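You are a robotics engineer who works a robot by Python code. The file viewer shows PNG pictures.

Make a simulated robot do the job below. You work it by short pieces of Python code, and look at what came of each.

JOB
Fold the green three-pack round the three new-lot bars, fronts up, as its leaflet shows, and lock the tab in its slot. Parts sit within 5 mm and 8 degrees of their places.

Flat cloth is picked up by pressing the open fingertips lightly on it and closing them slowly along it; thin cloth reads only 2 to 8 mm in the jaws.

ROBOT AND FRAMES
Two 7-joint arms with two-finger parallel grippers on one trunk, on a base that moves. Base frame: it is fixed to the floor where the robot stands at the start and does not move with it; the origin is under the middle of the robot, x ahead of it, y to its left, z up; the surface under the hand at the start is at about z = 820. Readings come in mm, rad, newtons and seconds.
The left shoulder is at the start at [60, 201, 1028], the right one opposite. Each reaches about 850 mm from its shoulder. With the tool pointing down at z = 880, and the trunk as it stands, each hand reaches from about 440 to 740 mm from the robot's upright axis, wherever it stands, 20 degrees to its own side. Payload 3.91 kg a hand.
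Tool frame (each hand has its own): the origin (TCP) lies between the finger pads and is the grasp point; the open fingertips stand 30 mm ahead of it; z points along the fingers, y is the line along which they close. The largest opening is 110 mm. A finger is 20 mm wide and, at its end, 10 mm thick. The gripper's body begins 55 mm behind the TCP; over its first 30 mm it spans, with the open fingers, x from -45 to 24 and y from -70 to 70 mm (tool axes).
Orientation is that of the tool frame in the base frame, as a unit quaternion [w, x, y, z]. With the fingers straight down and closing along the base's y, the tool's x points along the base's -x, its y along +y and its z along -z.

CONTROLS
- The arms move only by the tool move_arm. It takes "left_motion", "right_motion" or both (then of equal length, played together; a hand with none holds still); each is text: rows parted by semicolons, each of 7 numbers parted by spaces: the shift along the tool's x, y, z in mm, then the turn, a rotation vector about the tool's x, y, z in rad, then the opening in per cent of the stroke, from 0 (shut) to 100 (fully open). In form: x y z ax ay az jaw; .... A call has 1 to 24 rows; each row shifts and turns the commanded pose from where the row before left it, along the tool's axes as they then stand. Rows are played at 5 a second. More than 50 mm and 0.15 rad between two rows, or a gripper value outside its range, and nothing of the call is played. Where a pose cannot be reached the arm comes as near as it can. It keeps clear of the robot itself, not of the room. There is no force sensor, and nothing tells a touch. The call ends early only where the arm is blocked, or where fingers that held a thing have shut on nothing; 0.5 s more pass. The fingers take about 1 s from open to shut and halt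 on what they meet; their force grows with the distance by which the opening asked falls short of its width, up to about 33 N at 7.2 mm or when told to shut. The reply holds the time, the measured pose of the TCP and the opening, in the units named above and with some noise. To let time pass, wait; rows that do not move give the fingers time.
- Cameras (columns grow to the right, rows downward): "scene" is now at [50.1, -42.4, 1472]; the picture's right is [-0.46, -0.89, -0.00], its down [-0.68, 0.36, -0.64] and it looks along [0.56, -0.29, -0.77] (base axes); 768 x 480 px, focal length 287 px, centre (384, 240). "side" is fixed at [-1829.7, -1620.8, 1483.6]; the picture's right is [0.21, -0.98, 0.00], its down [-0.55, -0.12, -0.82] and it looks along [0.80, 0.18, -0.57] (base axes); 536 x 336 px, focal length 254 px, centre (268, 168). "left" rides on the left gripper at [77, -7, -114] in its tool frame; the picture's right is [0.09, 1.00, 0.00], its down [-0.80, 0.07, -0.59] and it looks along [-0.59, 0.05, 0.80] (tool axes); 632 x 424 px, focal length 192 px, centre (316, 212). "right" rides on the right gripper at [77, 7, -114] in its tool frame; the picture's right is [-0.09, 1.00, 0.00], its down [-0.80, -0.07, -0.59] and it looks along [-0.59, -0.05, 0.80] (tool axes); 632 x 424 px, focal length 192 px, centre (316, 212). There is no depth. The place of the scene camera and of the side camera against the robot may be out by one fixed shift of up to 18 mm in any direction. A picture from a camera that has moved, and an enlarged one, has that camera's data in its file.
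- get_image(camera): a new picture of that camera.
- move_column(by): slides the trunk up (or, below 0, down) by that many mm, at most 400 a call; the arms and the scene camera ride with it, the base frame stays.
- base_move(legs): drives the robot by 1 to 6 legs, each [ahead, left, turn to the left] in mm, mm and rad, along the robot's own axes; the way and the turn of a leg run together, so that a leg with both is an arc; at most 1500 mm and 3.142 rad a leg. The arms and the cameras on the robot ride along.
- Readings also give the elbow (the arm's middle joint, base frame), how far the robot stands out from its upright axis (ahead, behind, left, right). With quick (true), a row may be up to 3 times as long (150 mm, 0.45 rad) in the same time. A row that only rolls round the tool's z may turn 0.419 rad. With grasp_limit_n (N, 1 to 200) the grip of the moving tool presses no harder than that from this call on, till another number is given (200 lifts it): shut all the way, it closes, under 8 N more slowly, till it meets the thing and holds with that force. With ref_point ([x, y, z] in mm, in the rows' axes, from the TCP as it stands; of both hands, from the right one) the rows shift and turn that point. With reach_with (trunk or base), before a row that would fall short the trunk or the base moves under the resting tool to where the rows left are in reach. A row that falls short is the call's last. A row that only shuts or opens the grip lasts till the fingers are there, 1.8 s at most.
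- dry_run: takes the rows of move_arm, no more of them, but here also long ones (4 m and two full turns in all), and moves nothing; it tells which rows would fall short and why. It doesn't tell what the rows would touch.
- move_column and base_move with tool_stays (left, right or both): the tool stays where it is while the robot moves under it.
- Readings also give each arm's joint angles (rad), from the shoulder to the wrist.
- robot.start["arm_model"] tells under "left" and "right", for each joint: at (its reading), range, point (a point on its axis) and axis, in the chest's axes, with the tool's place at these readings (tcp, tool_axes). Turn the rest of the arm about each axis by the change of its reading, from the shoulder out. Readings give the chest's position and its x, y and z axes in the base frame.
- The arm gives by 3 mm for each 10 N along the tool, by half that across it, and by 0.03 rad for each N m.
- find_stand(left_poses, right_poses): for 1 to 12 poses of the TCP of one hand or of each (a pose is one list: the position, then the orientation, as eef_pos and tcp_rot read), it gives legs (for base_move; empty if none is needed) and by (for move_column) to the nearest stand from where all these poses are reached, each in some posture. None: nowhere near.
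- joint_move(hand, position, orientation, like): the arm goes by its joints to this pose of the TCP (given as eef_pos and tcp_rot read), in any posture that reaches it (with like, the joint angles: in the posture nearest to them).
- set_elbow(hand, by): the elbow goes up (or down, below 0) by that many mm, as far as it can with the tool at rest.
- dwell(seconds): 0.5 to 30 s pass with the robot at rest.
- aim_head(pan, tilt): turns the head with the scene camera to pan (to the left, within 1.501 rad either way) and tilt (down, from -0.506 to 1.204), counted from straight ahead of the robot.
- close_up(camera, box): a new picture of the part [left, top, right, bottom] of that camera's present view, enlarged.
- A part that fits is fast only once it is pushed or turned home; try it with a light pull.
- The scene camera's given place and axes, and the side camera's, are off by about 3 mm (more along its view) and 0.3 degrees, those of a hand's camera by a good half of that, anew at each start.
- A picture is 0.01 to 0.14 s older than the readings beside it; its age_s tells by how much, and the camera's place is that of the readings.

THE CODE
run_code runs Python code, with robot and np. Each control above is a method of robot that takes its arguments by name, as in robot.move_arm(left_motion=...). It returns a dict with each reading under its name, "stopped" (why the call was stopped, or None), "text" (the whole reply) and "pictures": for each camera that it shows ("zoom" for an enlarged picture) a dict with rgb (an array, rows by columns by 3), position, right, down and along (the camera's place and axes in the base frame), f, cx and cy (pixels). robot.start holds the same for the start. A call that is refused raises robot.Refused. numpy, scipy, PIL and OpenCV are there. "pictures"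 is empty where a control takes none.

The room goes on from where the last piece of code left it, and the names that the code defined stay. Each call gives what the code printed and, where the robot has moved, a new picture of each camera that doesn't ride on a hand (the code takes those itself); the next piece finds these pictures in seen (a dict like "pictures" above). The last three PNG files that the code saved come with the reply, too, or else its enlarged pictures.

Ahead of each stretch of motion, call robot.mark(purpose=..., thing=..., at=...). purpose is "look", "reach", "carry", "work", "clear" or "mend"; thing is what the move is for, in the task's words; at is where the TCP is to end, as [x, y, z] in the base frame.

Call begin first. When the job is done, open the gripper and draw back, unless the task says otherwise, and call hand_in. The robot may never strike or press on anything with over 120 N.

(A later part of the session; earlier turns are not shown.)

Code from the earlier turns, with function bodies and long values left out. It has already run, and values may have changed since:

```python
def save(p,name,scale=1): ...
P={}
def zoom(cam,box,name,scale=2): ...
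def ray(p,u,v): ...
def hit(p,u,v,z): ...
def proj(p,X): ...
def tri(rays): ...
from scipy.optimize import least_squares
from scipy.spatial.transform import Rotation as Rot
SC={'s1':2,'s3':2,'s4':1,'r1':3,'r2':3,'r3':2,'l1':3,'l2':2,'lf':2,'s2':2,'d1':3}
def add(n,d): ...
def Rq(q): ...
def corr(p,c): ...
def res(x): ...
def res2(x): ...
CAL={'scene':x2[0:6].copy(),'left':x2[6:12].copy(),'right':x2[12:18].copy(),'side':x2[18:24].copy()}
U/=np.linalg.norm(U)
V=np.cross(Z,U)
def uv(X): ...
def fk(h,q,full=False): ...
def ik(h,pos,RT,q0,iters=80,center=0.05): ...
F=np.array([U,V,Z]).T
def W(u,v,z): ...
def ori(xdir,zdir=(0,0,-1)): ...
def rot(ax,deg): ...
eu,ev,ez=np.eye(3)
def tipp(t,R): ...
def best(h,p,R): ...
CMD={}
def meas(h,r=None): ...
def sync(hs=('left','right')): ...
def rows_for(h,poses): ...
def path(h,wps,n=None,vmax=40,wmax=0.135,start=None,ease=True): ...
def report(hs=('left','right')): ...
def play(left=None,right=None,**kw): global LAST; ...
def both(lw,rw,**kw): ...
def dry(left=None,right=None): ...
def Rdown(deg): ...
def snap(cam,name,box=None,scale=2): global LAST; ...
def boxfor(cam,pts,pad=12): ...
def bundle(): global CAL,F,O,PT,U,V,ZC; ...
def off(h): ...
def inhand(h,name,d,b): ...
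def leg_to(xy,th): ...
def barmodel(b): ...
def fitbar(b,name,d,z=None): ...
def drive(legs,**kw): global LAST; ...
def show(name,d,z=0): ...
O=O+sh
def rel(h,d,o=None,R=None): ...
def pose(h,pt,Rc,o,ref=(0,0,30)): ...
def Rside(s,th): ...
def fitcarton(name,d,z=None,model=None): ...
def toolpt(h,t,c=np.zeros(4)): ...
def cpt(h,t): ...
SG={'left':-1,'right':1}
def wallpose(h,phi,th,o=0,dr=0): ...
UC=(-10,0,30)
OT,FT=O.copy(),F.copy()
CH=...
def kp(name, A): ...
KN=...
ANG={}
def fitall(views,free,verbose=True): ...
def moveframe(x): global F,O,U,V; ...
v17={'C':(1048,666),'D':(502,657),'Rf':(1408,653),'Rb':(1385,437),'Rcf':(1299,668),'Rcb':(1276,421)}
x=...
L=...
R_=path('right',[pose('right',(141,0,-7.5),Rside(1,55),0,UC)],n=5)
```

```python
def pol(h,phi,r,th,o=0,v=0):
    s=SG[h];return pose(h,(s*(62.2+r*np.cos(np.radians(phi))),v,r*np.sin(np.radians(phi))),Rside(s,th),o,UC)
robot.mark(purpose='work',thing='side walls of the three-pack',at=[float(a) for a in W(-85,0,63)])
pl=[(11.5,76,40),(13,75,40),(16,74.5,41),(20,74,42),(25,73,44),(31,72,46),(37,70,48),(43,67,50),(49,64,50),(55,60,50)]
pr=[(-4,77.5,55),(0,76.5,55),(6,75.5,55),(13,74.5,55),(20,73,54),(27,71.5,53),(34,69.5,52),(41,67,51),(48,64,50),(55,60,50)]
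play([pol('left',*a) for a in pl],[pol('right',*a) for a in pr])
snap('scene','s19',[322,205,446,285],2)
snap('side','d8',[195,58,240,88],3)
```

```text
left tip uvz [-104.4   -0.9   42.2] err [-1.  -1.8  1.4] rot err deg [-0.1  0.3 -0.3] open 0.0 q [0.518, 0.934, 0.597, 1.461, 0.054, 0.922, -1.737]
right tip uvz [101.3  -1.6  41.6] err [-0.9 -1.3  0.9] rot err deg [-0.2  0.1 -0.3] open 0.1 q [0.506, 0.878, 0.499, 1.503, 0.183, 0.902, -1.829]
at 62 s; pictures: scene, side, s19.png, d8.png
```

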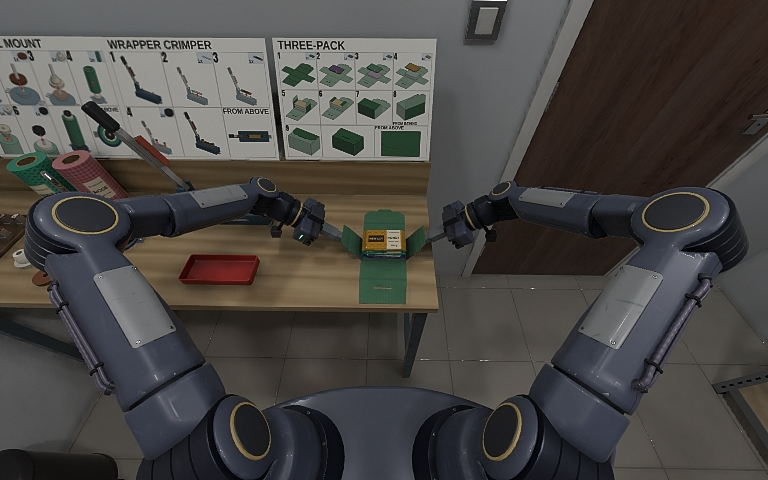

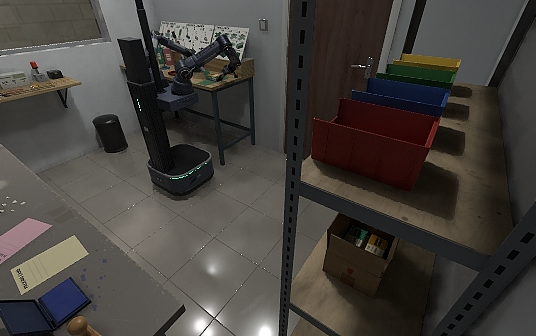

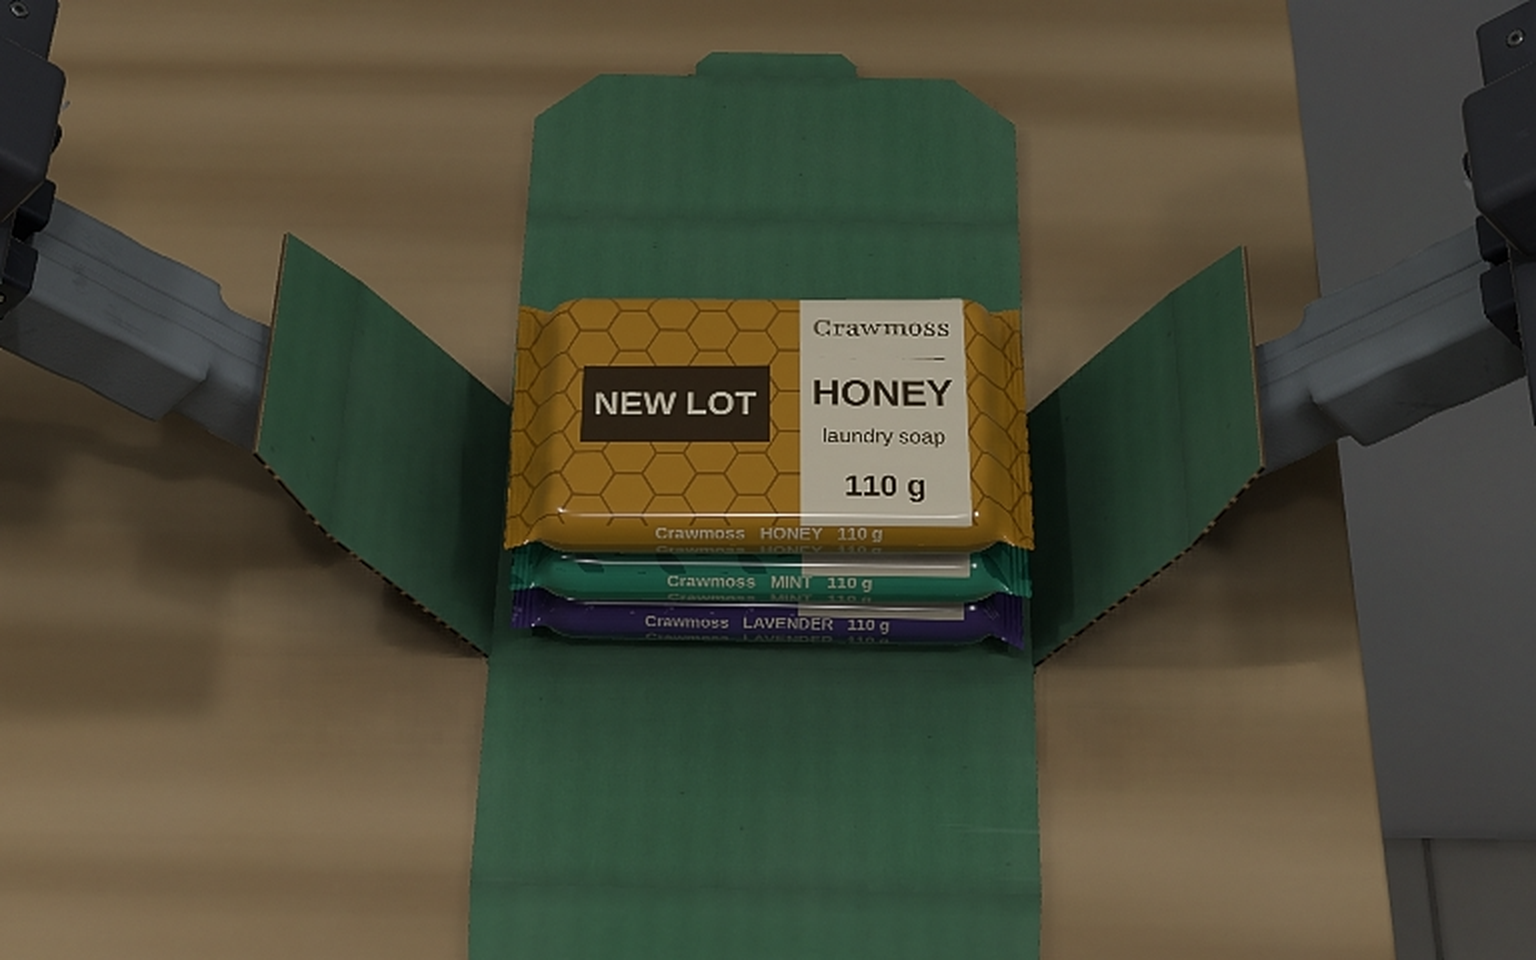

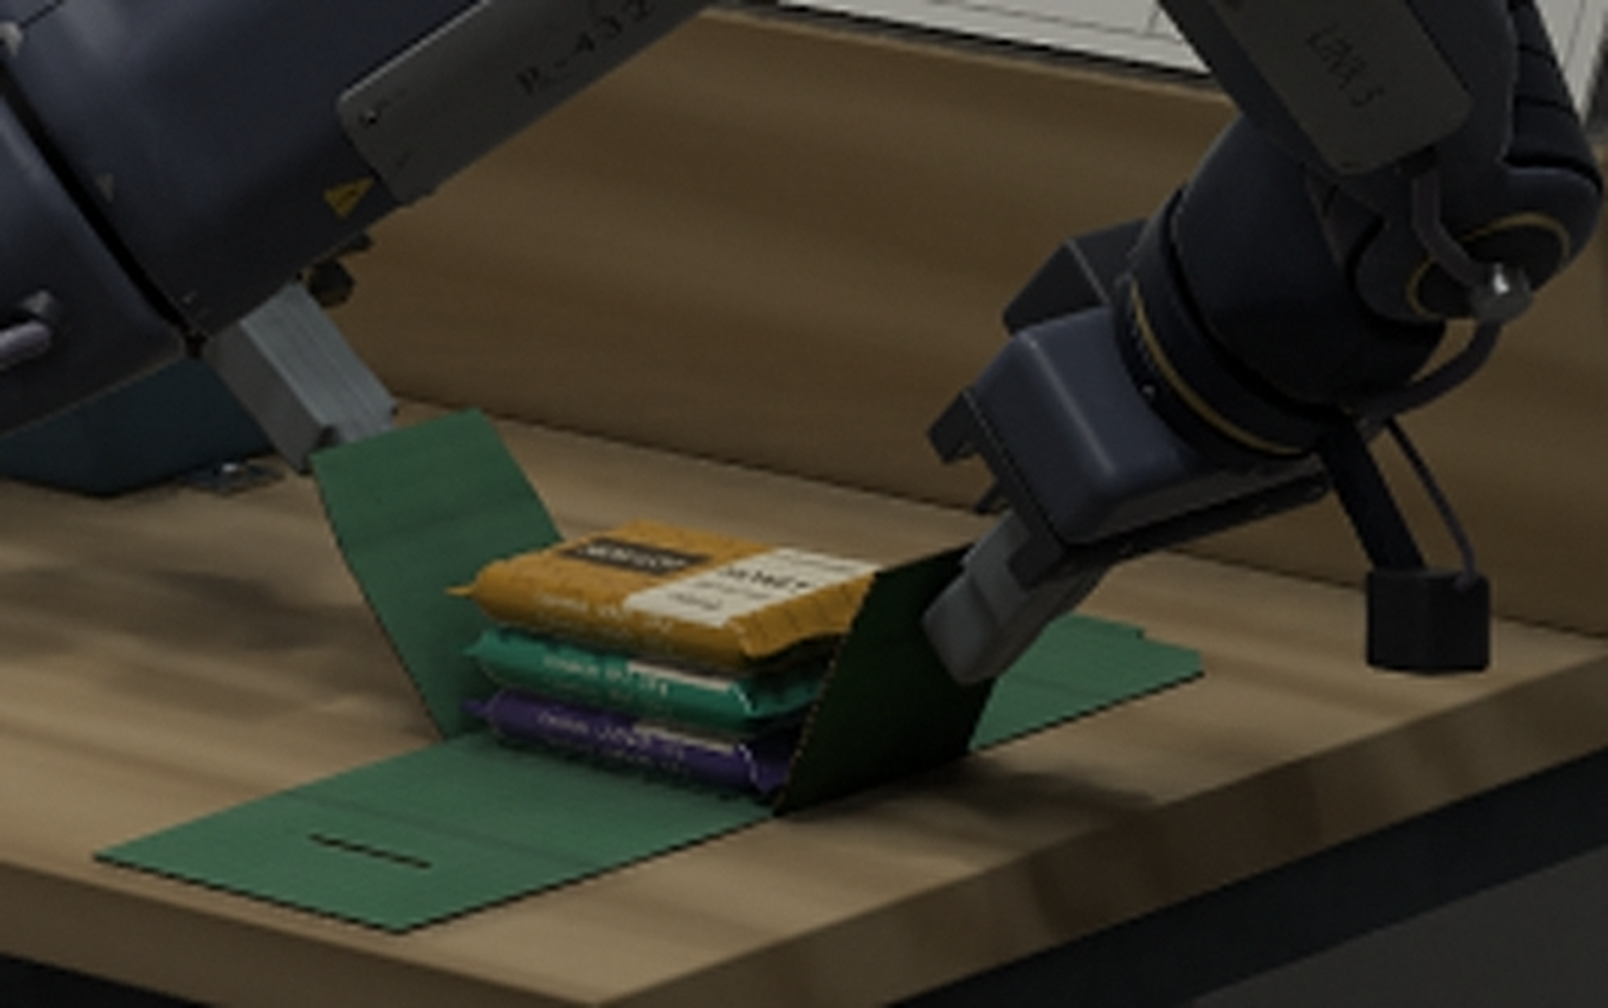

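```python
BASE19={'Kl1':(535,119),'Kl2':(600,74),'Kr2':(952,80),'Kr1':(1015,124),'C':(1034,667),'D':(489,657)}
fitall({'s19':{**BASE19,'Lb':(288,233),'Lf':(256,451),'Lcf':(329,536),'Rb':(1243,246),'Rf':(1263,467),'Rcf':(1192,548)}},['L1','L2','R1','R2'])
pl=[(62,57),(70,54),(78,52),(85,50),(90,50),(94,50),(96,50)]
pr=[(62,57),(70,54),(77,52),(83,50),(88,50),(91,50),(93,50)]
play([pol('left',*a,50) for a in pl],[pol('right',*a,50) for a in pr])
snap('scene','s20',[345,212,425,272],2)
snap('side','d9',[195,58,240,88],3)
```

```text
pose [-0.13, -0.15, -0.02] {'L1': 56.0, 'L2': 1.9, 'R1': 56.3, 'R2': 2.8} shifts [[-0.0, -0.0, 0.1]] rms 0.52
left tip uvz [-65.3   0.2  42.6] err [-1.5 -0.7  1.2] rot err deg [-0.2  0.3 -0.2] open 0.0 q [0.445, 0.955, 0.595, 1.482, 0.054, 0.846, -1.684]
right tip uvz [66.8 -0.6 42.5] err [ 1.6 -0.3  1. ] rot err deg [-0.2  0.1 -0.3] open 0.1 q [0.442, 0.897, 0.504, 1.524, 0.187, 0.833, -1.784]
at 65 s; pictures: scene, side, s20.png, d9.png
```

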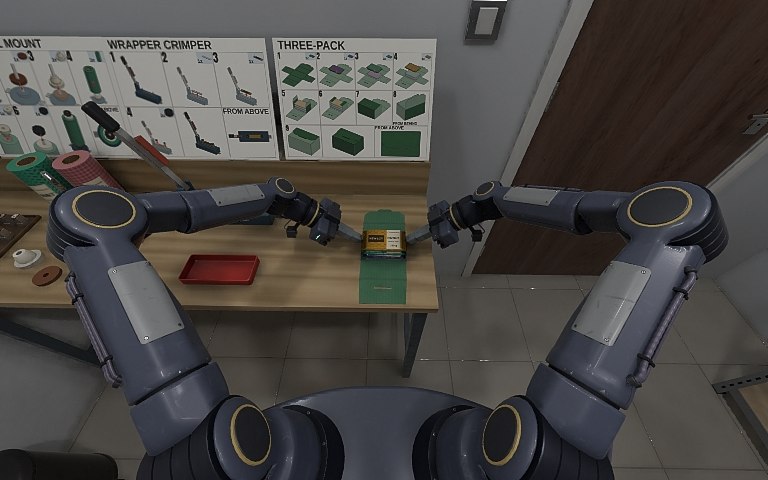

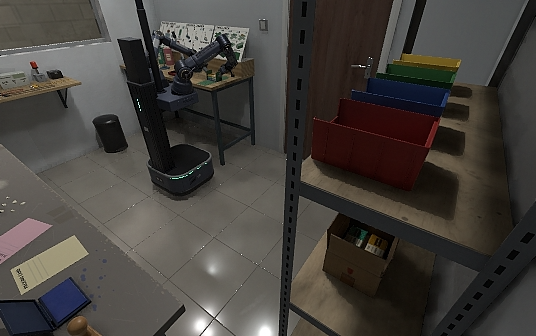

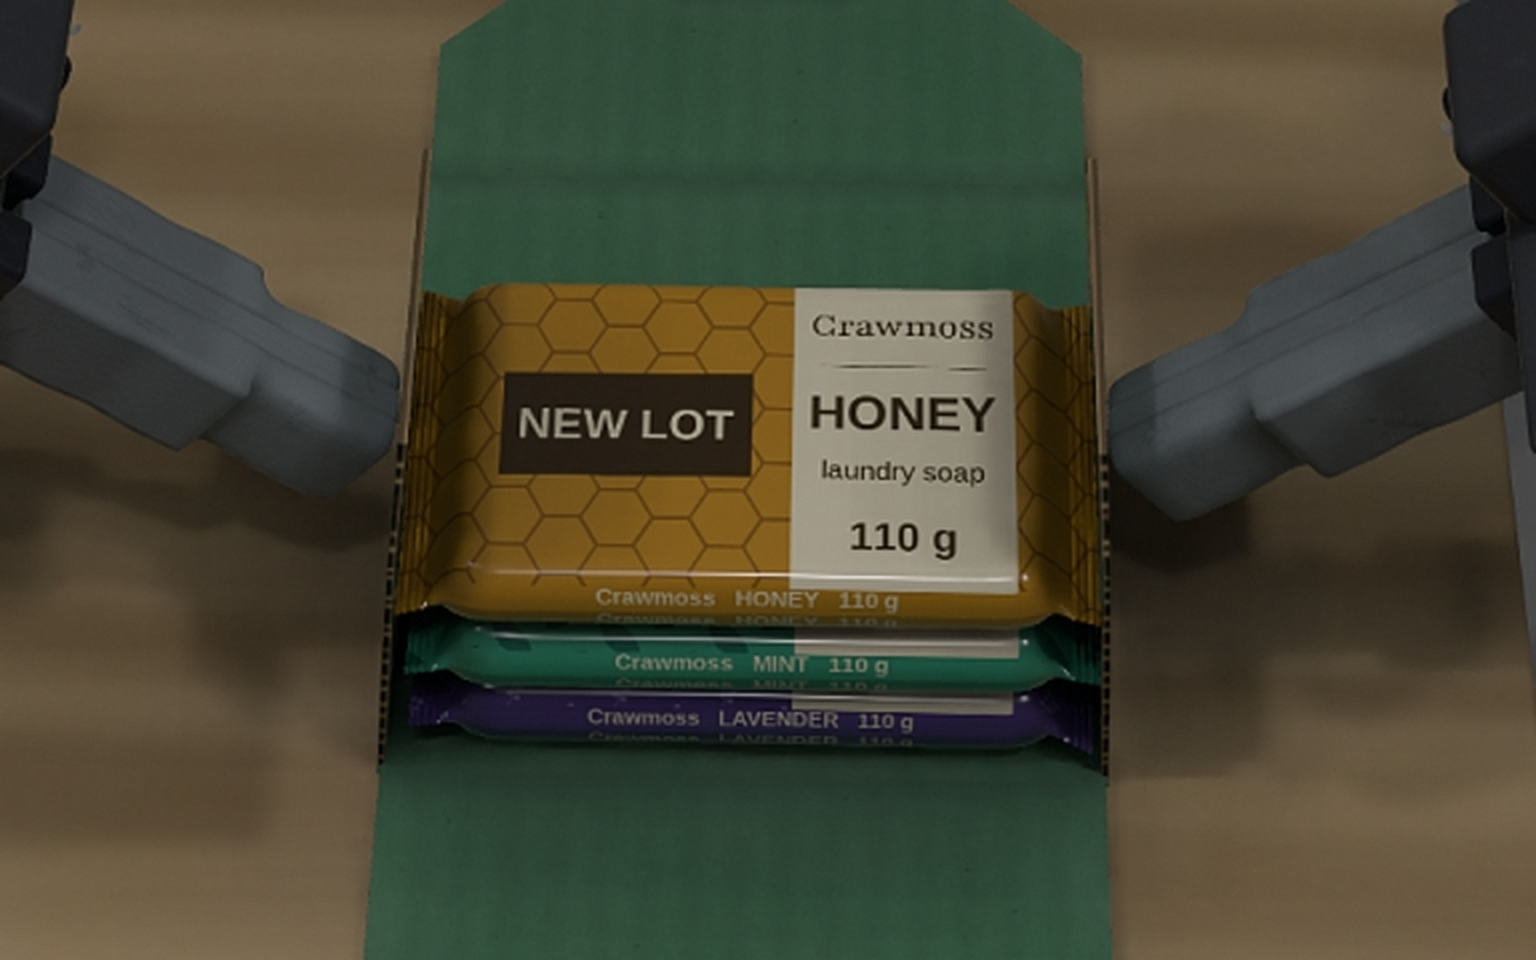

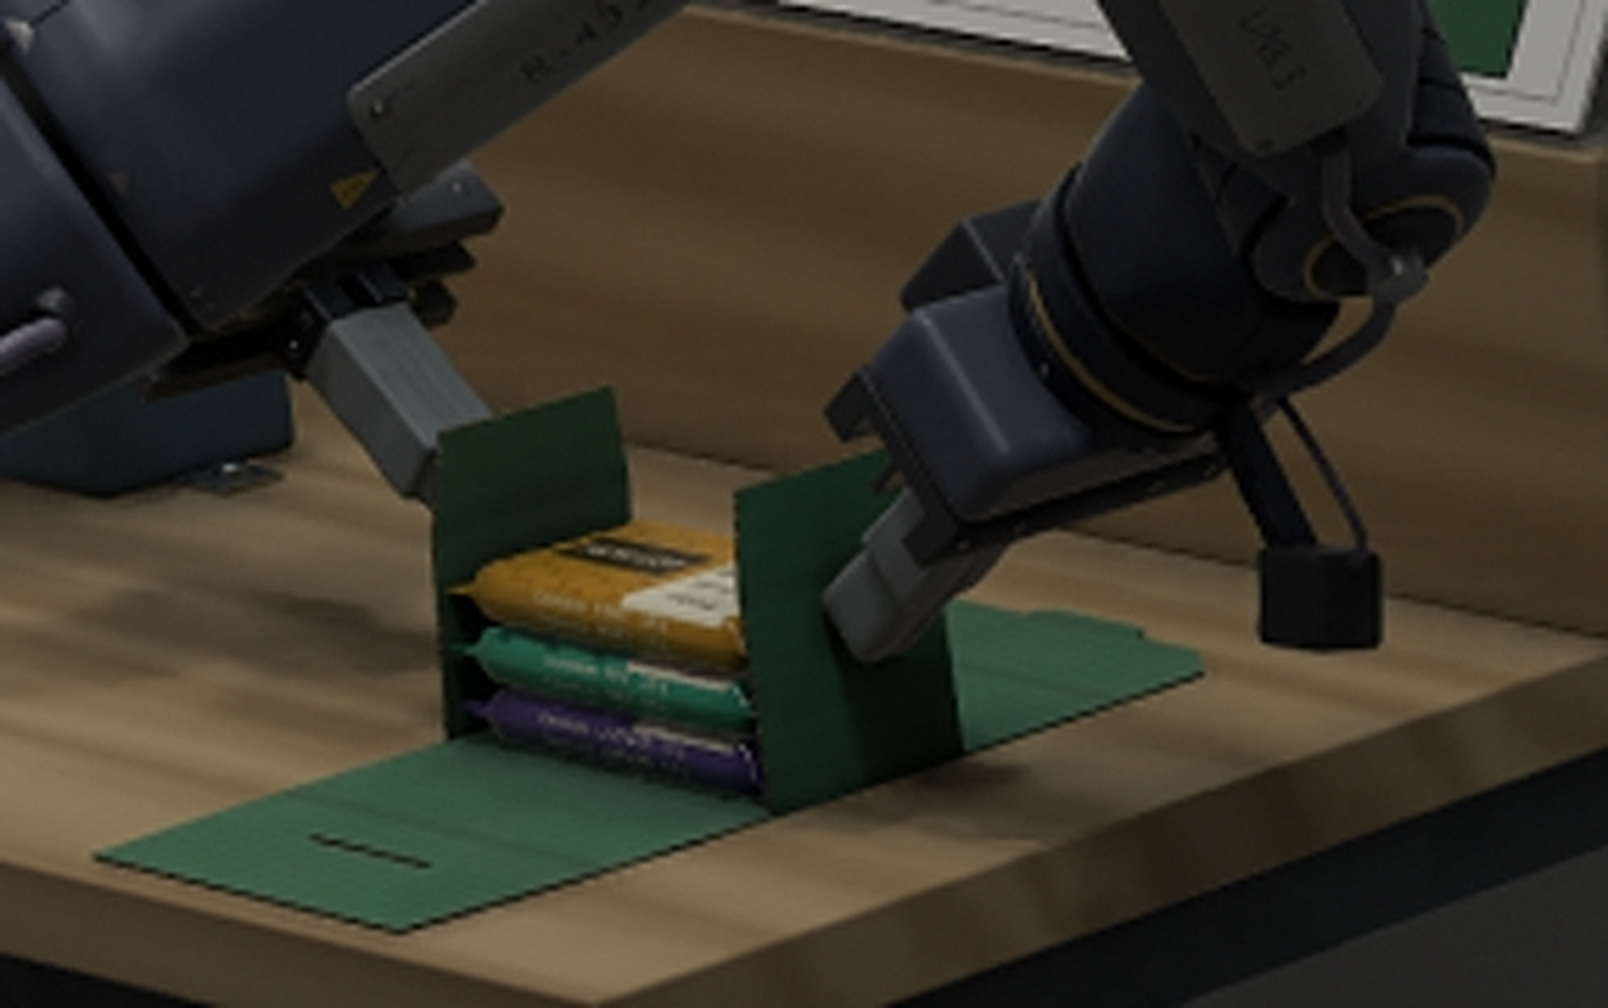

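```python
fitall({'s18':{'Kl1':(534,119),'Kl2':(599,74),'Kr2':(951,80),'Kr1':(1014,124),'C':(1033,667),'D':(488,657),'Lb':(165,361),'Lf':(130,577),'Lcb':(280,366),'Lcf':(245,616)}},['L1','L2'])
ANG.update(L1=90,R1=90)
fitall({'s20':{'Kl1':(441,45),'Kr1':(1080,55),'C':(1106,785),'D':(381,771),'Lb':(428,150),'Lf':(402,443),'Lcf':(391,575),'Rb':(1092,159),'Rf':(1105,453),'Rcf':(1107,585)}},['L1','L2','R1','R2'])
robot.mark(purpose='reach',thing='side flaps of the three-pack',at=[float(a) for a in W(-125,0,76)])
pp=[(90,50),(84,51),(77,54),(70,59),(65,66),(64,72)]
play([pol('left',*a,50) for a in pp],[pol('right',*a,50) for a in pp])
snap('scene','s21',[345,212,425,272],2)
snap('side','d10',[195,58,240,88],3)
```

```text
pose [0.04, 0.11, 0.1] {'L1': 15.5, 'L2': 0.3} shifts [[0.0, 0.0, 0.0]] rms 0.62
pose [-0.04, -0.73, 0.02] {'L1': 96.1, 'L2': 0.4, 'R1': 93.9, 'R2': 0.2} shifts [[-0.0, -0.0, 0.2]] rms 1.25
left tip uvz [-100.7    0.7   58.2] err [-0.2 -0.2  1.8] rot err deg [-0.2  0.3 -0.2] open 0.0 q [0.506, 0.908, 0.607, 1.464, 0.059, 0.932, -1.71]
right tip uvz [101.   -1.4  55.7] err [ 1.6 -1.2 -0.6] rot err deg [-0.2  0.1 -0.3] open 0.1 q [0.497, 0.852, 0.51, 1.501, 0.185, 0.92, -1.803]
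at 66 s; pictures: scene, side, s21.png, d10.png
```

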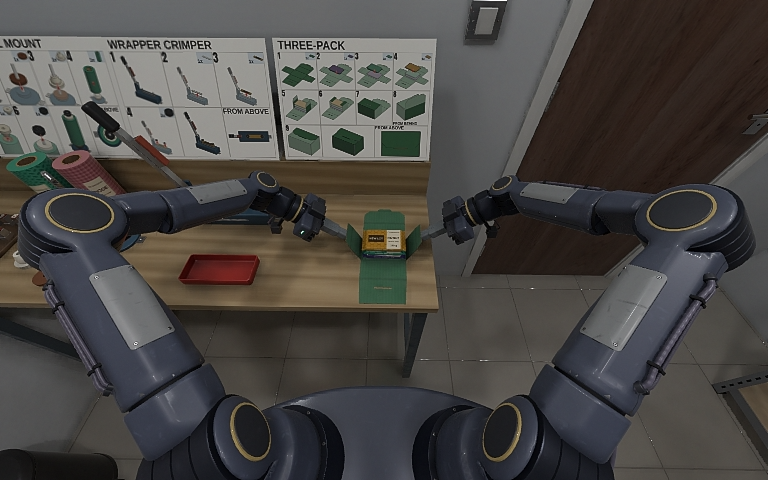

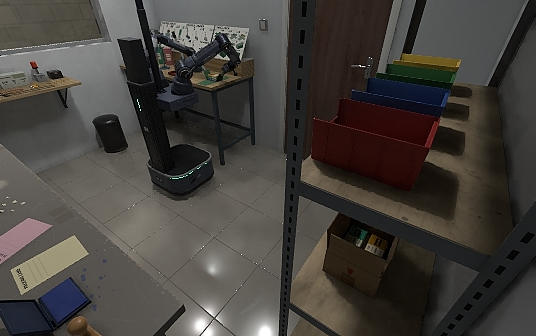

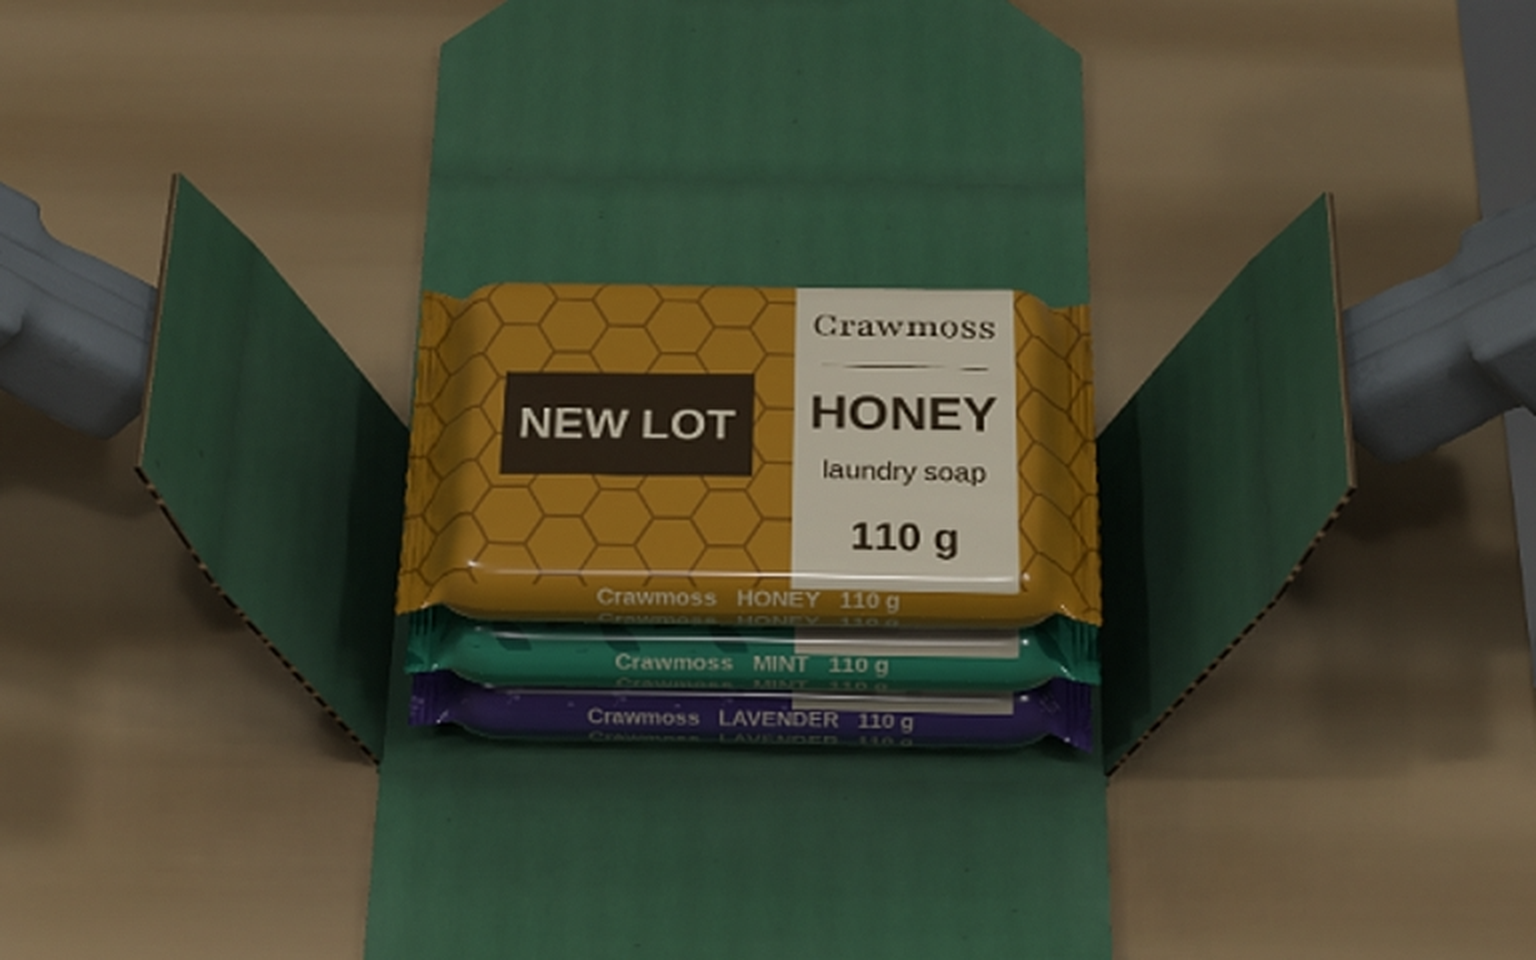

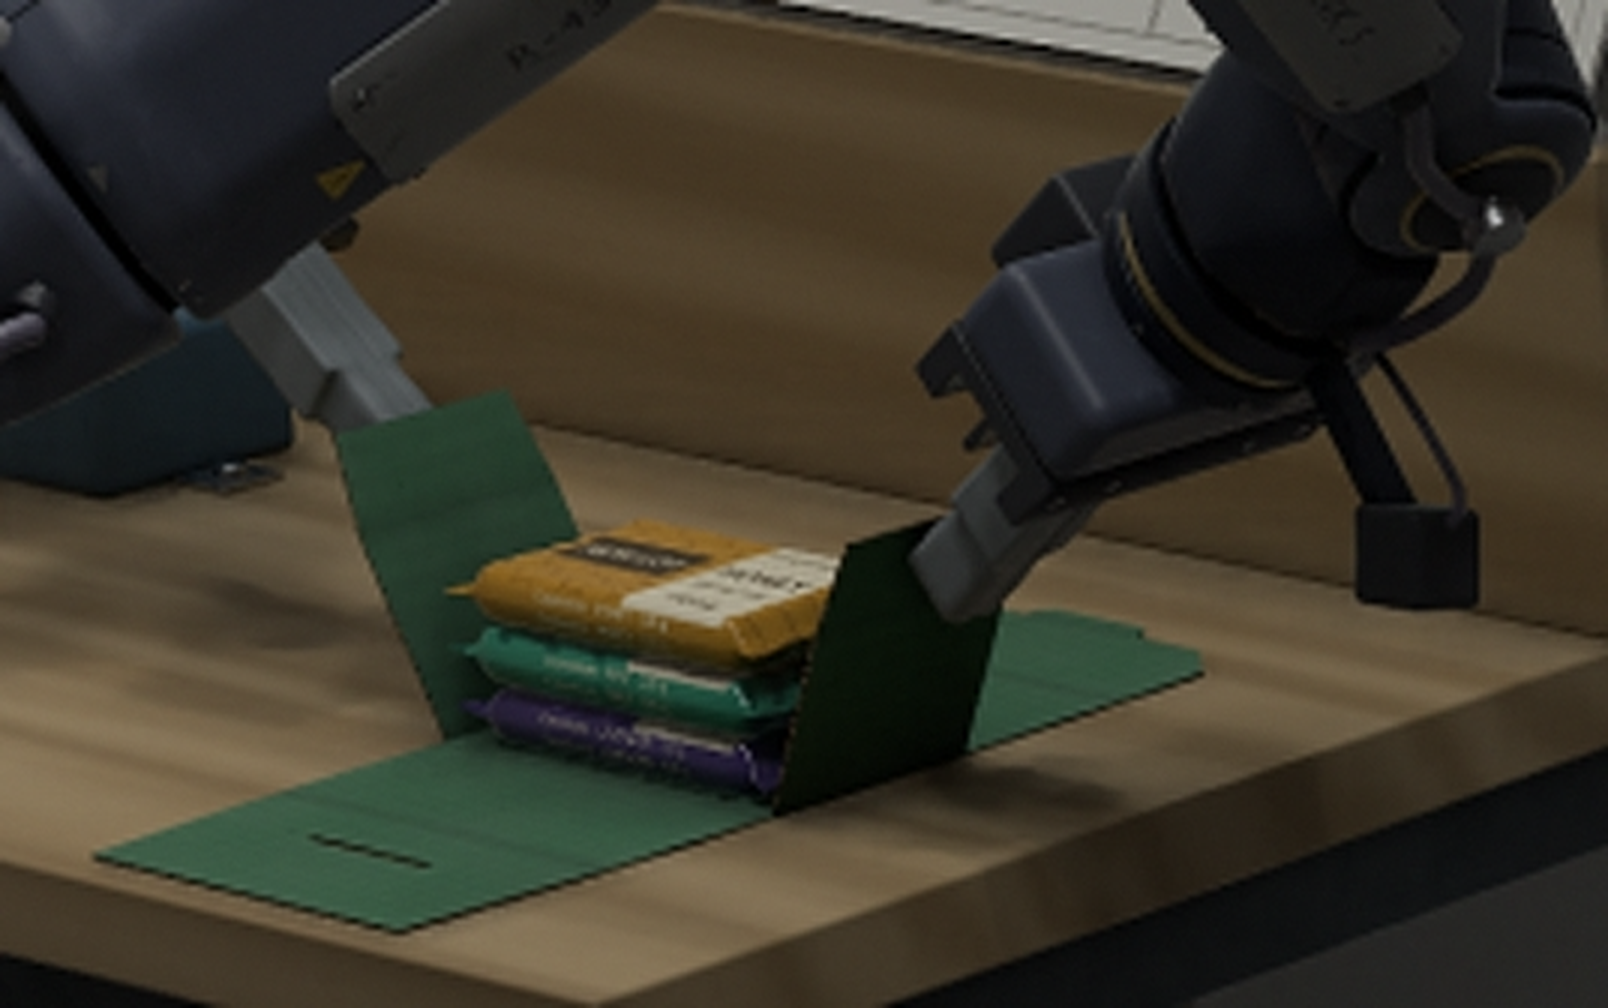

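```python
fitall({'s21':{'Kl1':(441,45),'Kr1':(1080,55),'C':(1106,785),'D':(381,771),'Lb':(179,174),'Lf':(141,468),'Lcf':(219,592),'Rb':(1326,193),'Rf':(1351,486),'Rcf':(1277,606)}},['L1','L2','R1','R2'])
snap('left','l25',[250,150,380,240],2)
snap('right','r14',[250,150,380,240],2)
```

```text
pose [0.02, -0.91, 0.08] {'L1': 66.3, 'L2': -0.2, 'R1': 64.8, 'R2': 3.2} shifts [[0.0, -0.0, 0.2]] rms 1.19
at 66 s; pictures: l25.png, r14.png
```

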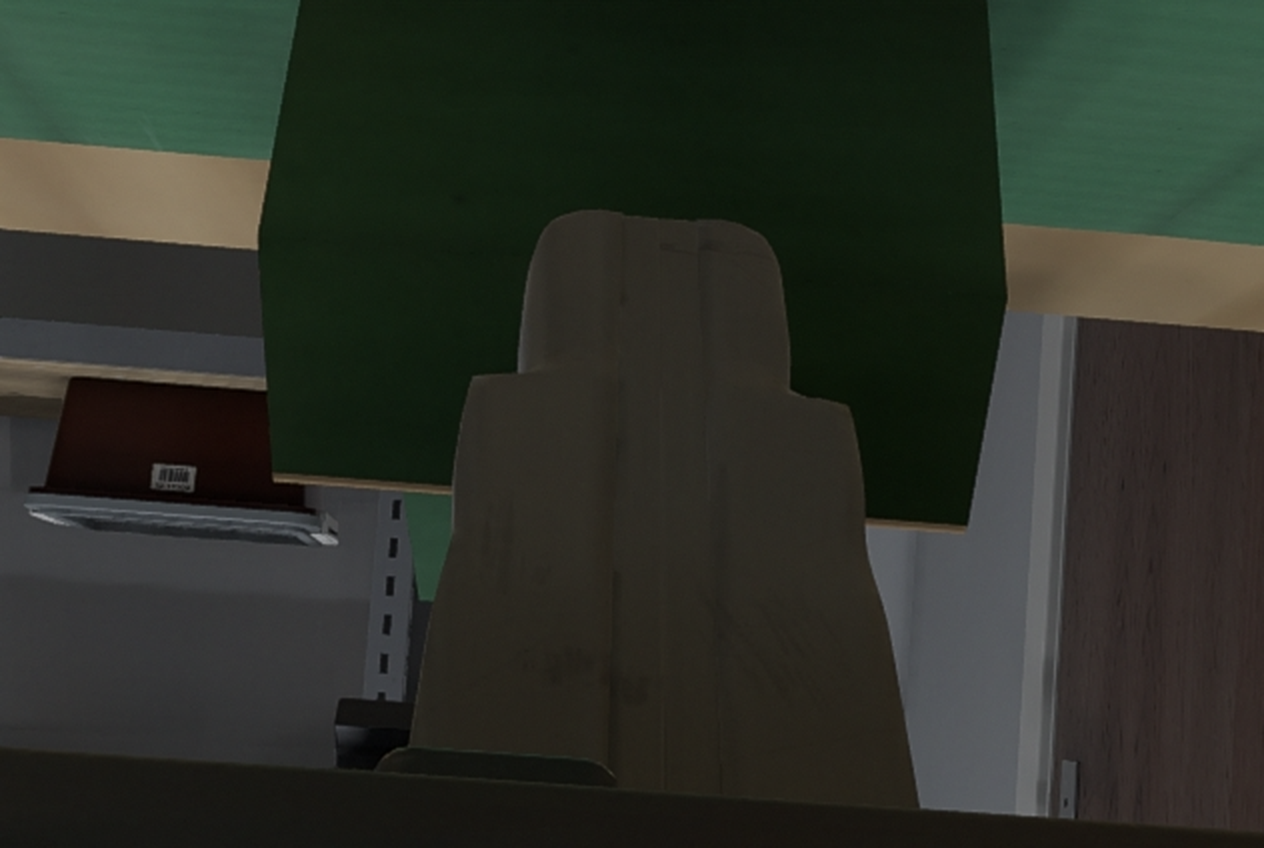

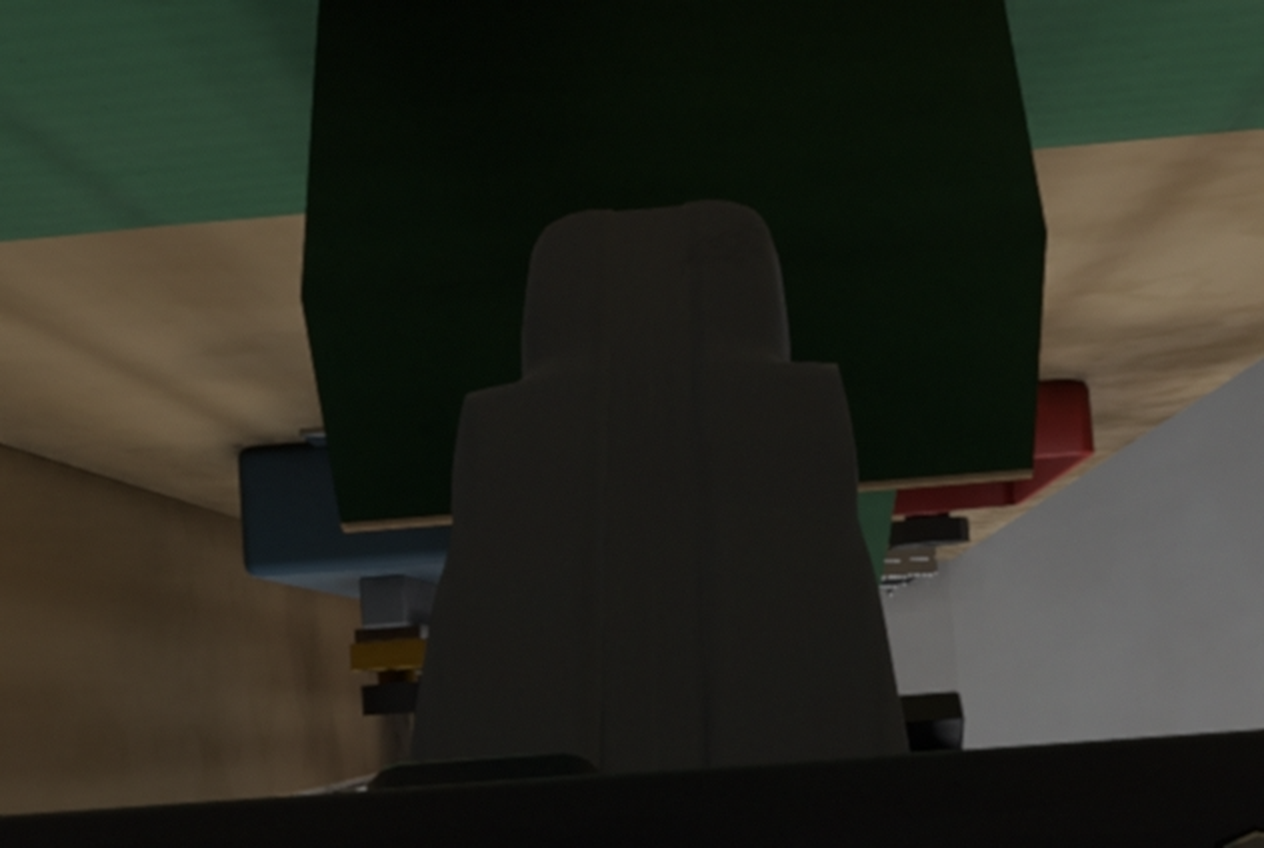

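```python
pp=[(60,72),(56,72)]
play([pol('left',*a,50) for a in pp],[pol('right',*a,50) for a in pp])
snap('scene','s22',[345,212,425,272],2)
```

```text
left tip uvz [-109.     0.2   51.7] err [ 0.3 -0.7  0.4] rot err deg [-0.1  0.3 -0.3] open 0.0 q [0.524, 0.915, 0.606, 1.457, 0.056, 0.942, -1.728]
right tip uvz [108.3   0.7  51.1] err [ 0.2  0.9 -0.1] rot err deg [-0.1  0.1 -0.4] open 0.1 q [0.515, 0.859, 0.508, 1.494, 0.18, 0.929, -1.82]
at 67 s; pictures: scene, side, s22.png
```

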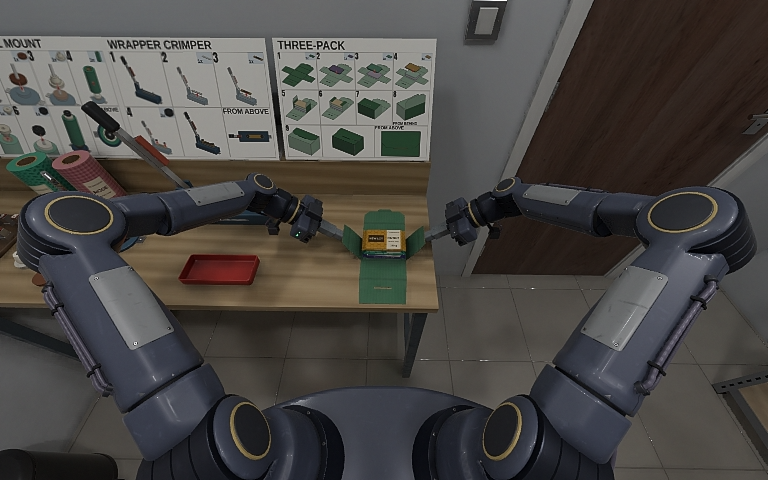

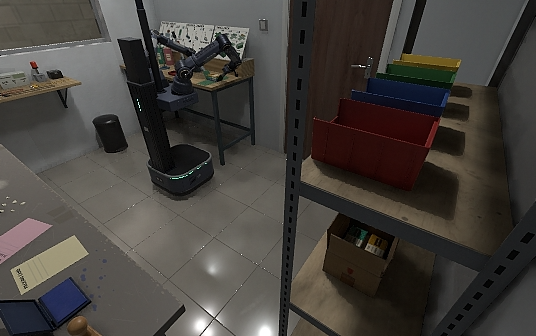

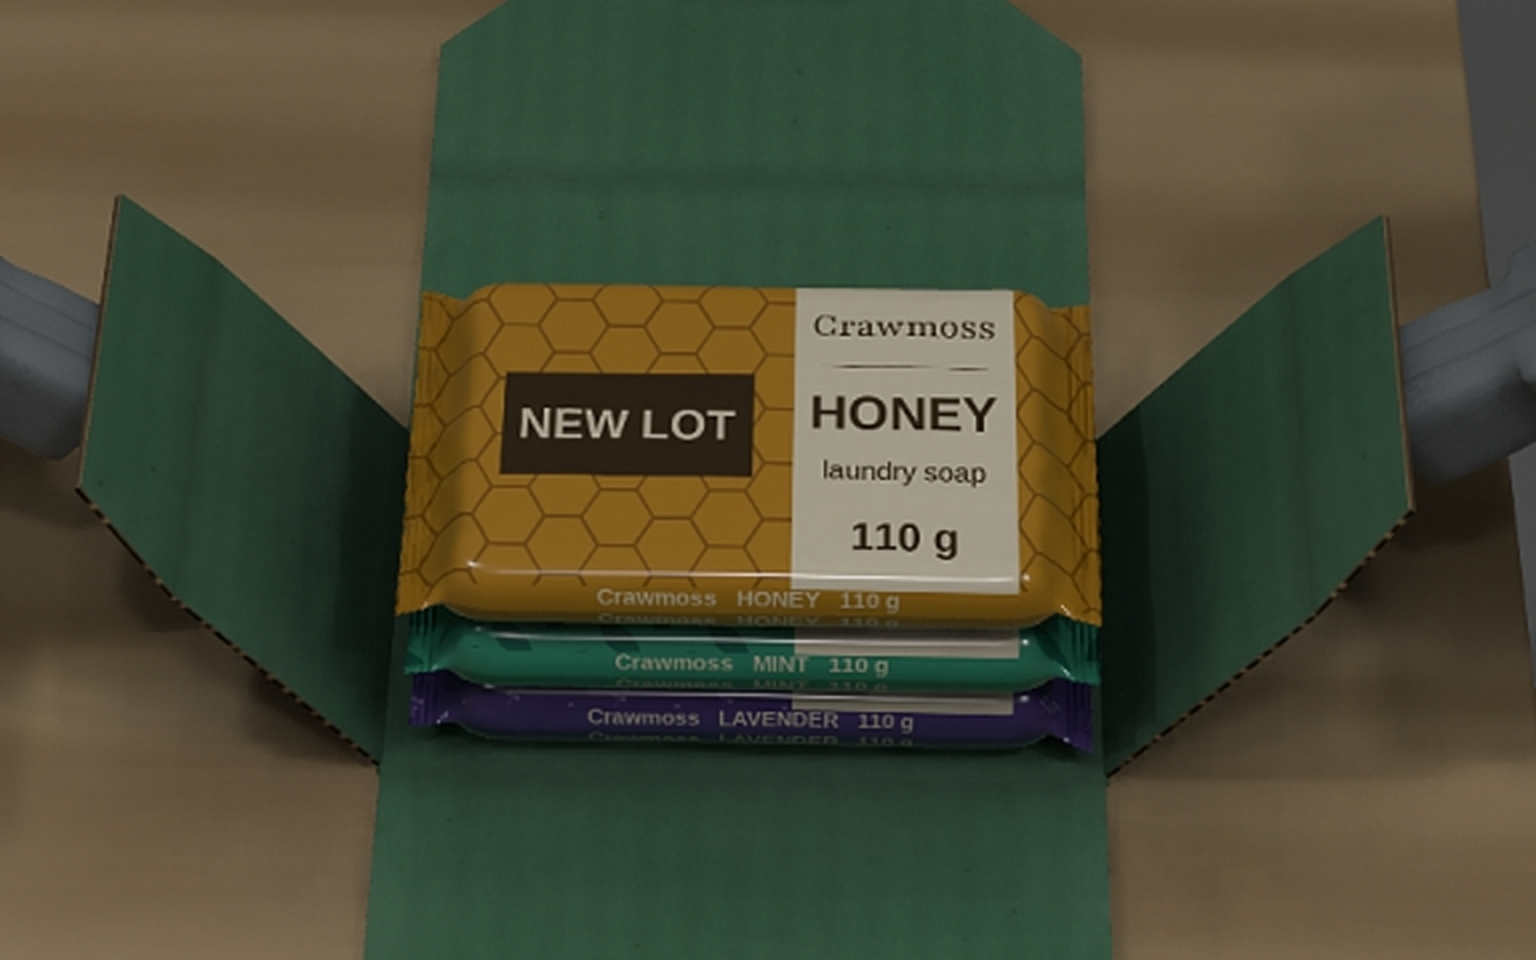

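```python
fitall({'s22':{'Kl1':(441,46),'Kr1':(1080,56),'C':(1106,785),'D':(381,771),'Lb':(122,195),'Lf':(81,487),'Lcf':(178,604),'Rb':(1384,214),'Rf':(1411,509),'Rcf':(1317,620)}},['L1','L2','R1','R2'])
pp=[(52,72),(48,72),(44,72)]
play([pol('left',*a,50) for a in pp],[pol('right',*a,50) for a in pp])
snap('scene','s23',[322,205,446,285],2)
```

```text
pose [0.0, -0.88, 0.07] {'L1': 58.2, 'L2': 0.3, 'R1': 56.8, 'R2': 2.9} shifts [[0.0, -0.0, 0.2]] rms 1.09
left tip uvz [-120.9    1.    42.4] err [-0.1  0.2  0.7] rot err deg [-0.2  0.3 -0.2] open 0.0 q [0.548, 0.93, 0.6, 1.449, 0.049, 0.951, -1.754]
right tip uvz [118.9   0.5  43.1] err [-0.7  0.6  1.5] rot err deg [-0.1  0.1 -0.5] open 0.1 q [0.538, 0.876, 0.503, 1.482, 0.175, 0.939, -1.843]
at 68 s; pictures: scene, side, s23.png
```

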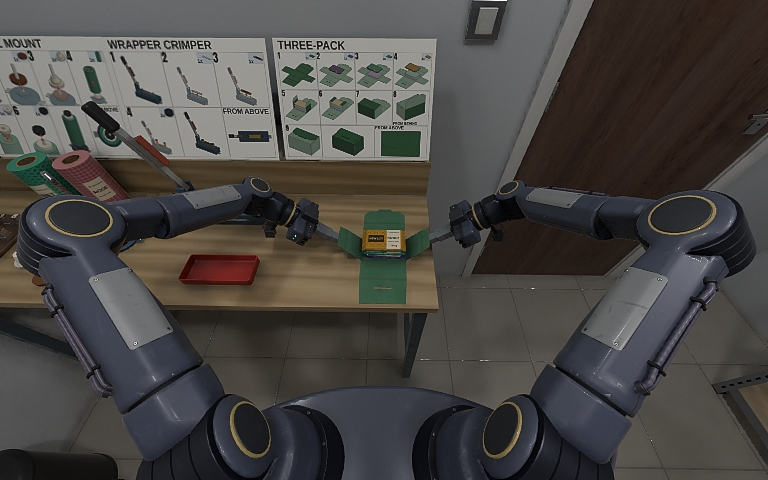

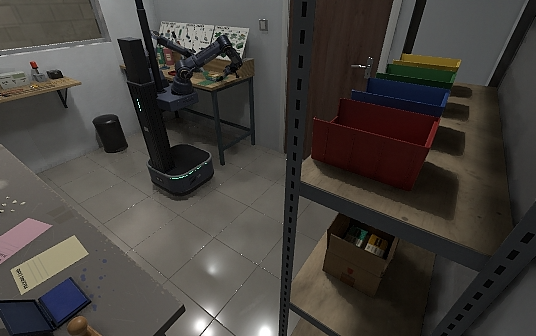

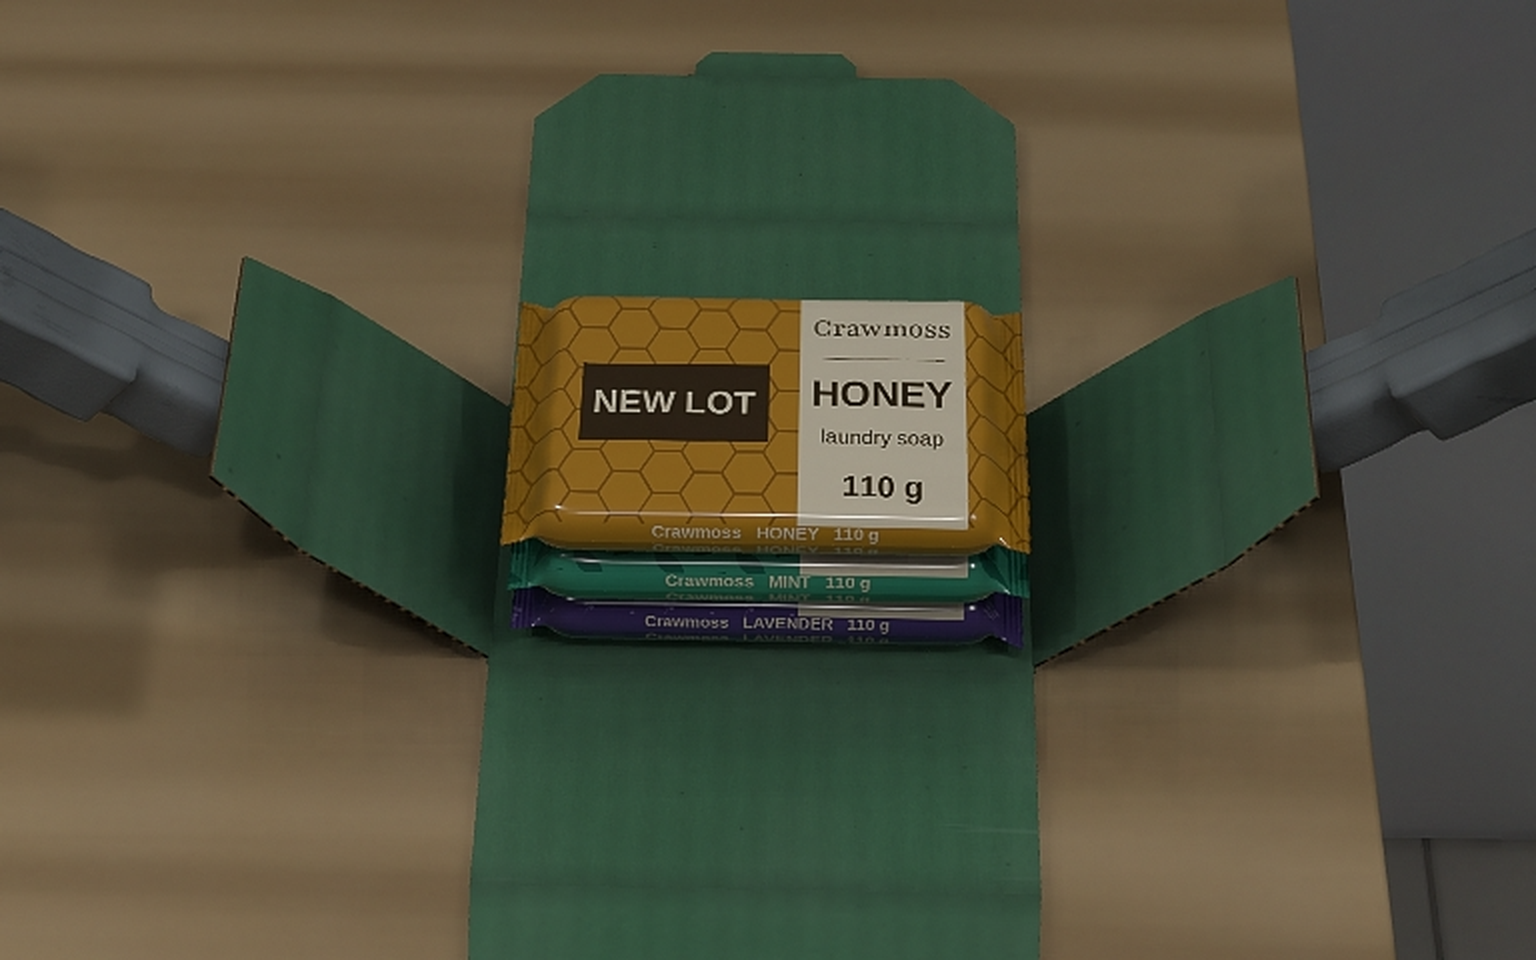

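```python
robot.mark(purpose='clear',thing='side walls of the three-pack',at=[float(a) for a in W(-158,0,44)])
pp=[(39,72),(34,72),(29,72),(25,73)]
play([pol('left',*a,48) for a in pp],[pol('right',*a,50) for a in pp])
snap('scene','s24',[322,205,446,285],2)
```

```text
left tip uvz [-135.     0.2   23.5] err [ 0.3 -0.7  0.7] rot err deg [-0.1  0.  -0.3] open 0.0 q [0.56, 0.949, 0.578, 1.436, 0.021, 0.948, -1.775]
right tip uvz [133.8  -0.9  21. ] err [-0.2 -0.7 -1.4] rot err deg [-0.1  0.1 -0.4] open 0.1 q [0.572, 0.909, 0.496, 1.468, 0.161, 0.942, -1.885]
at 69 s; pictures: scene, side, s24.png
```

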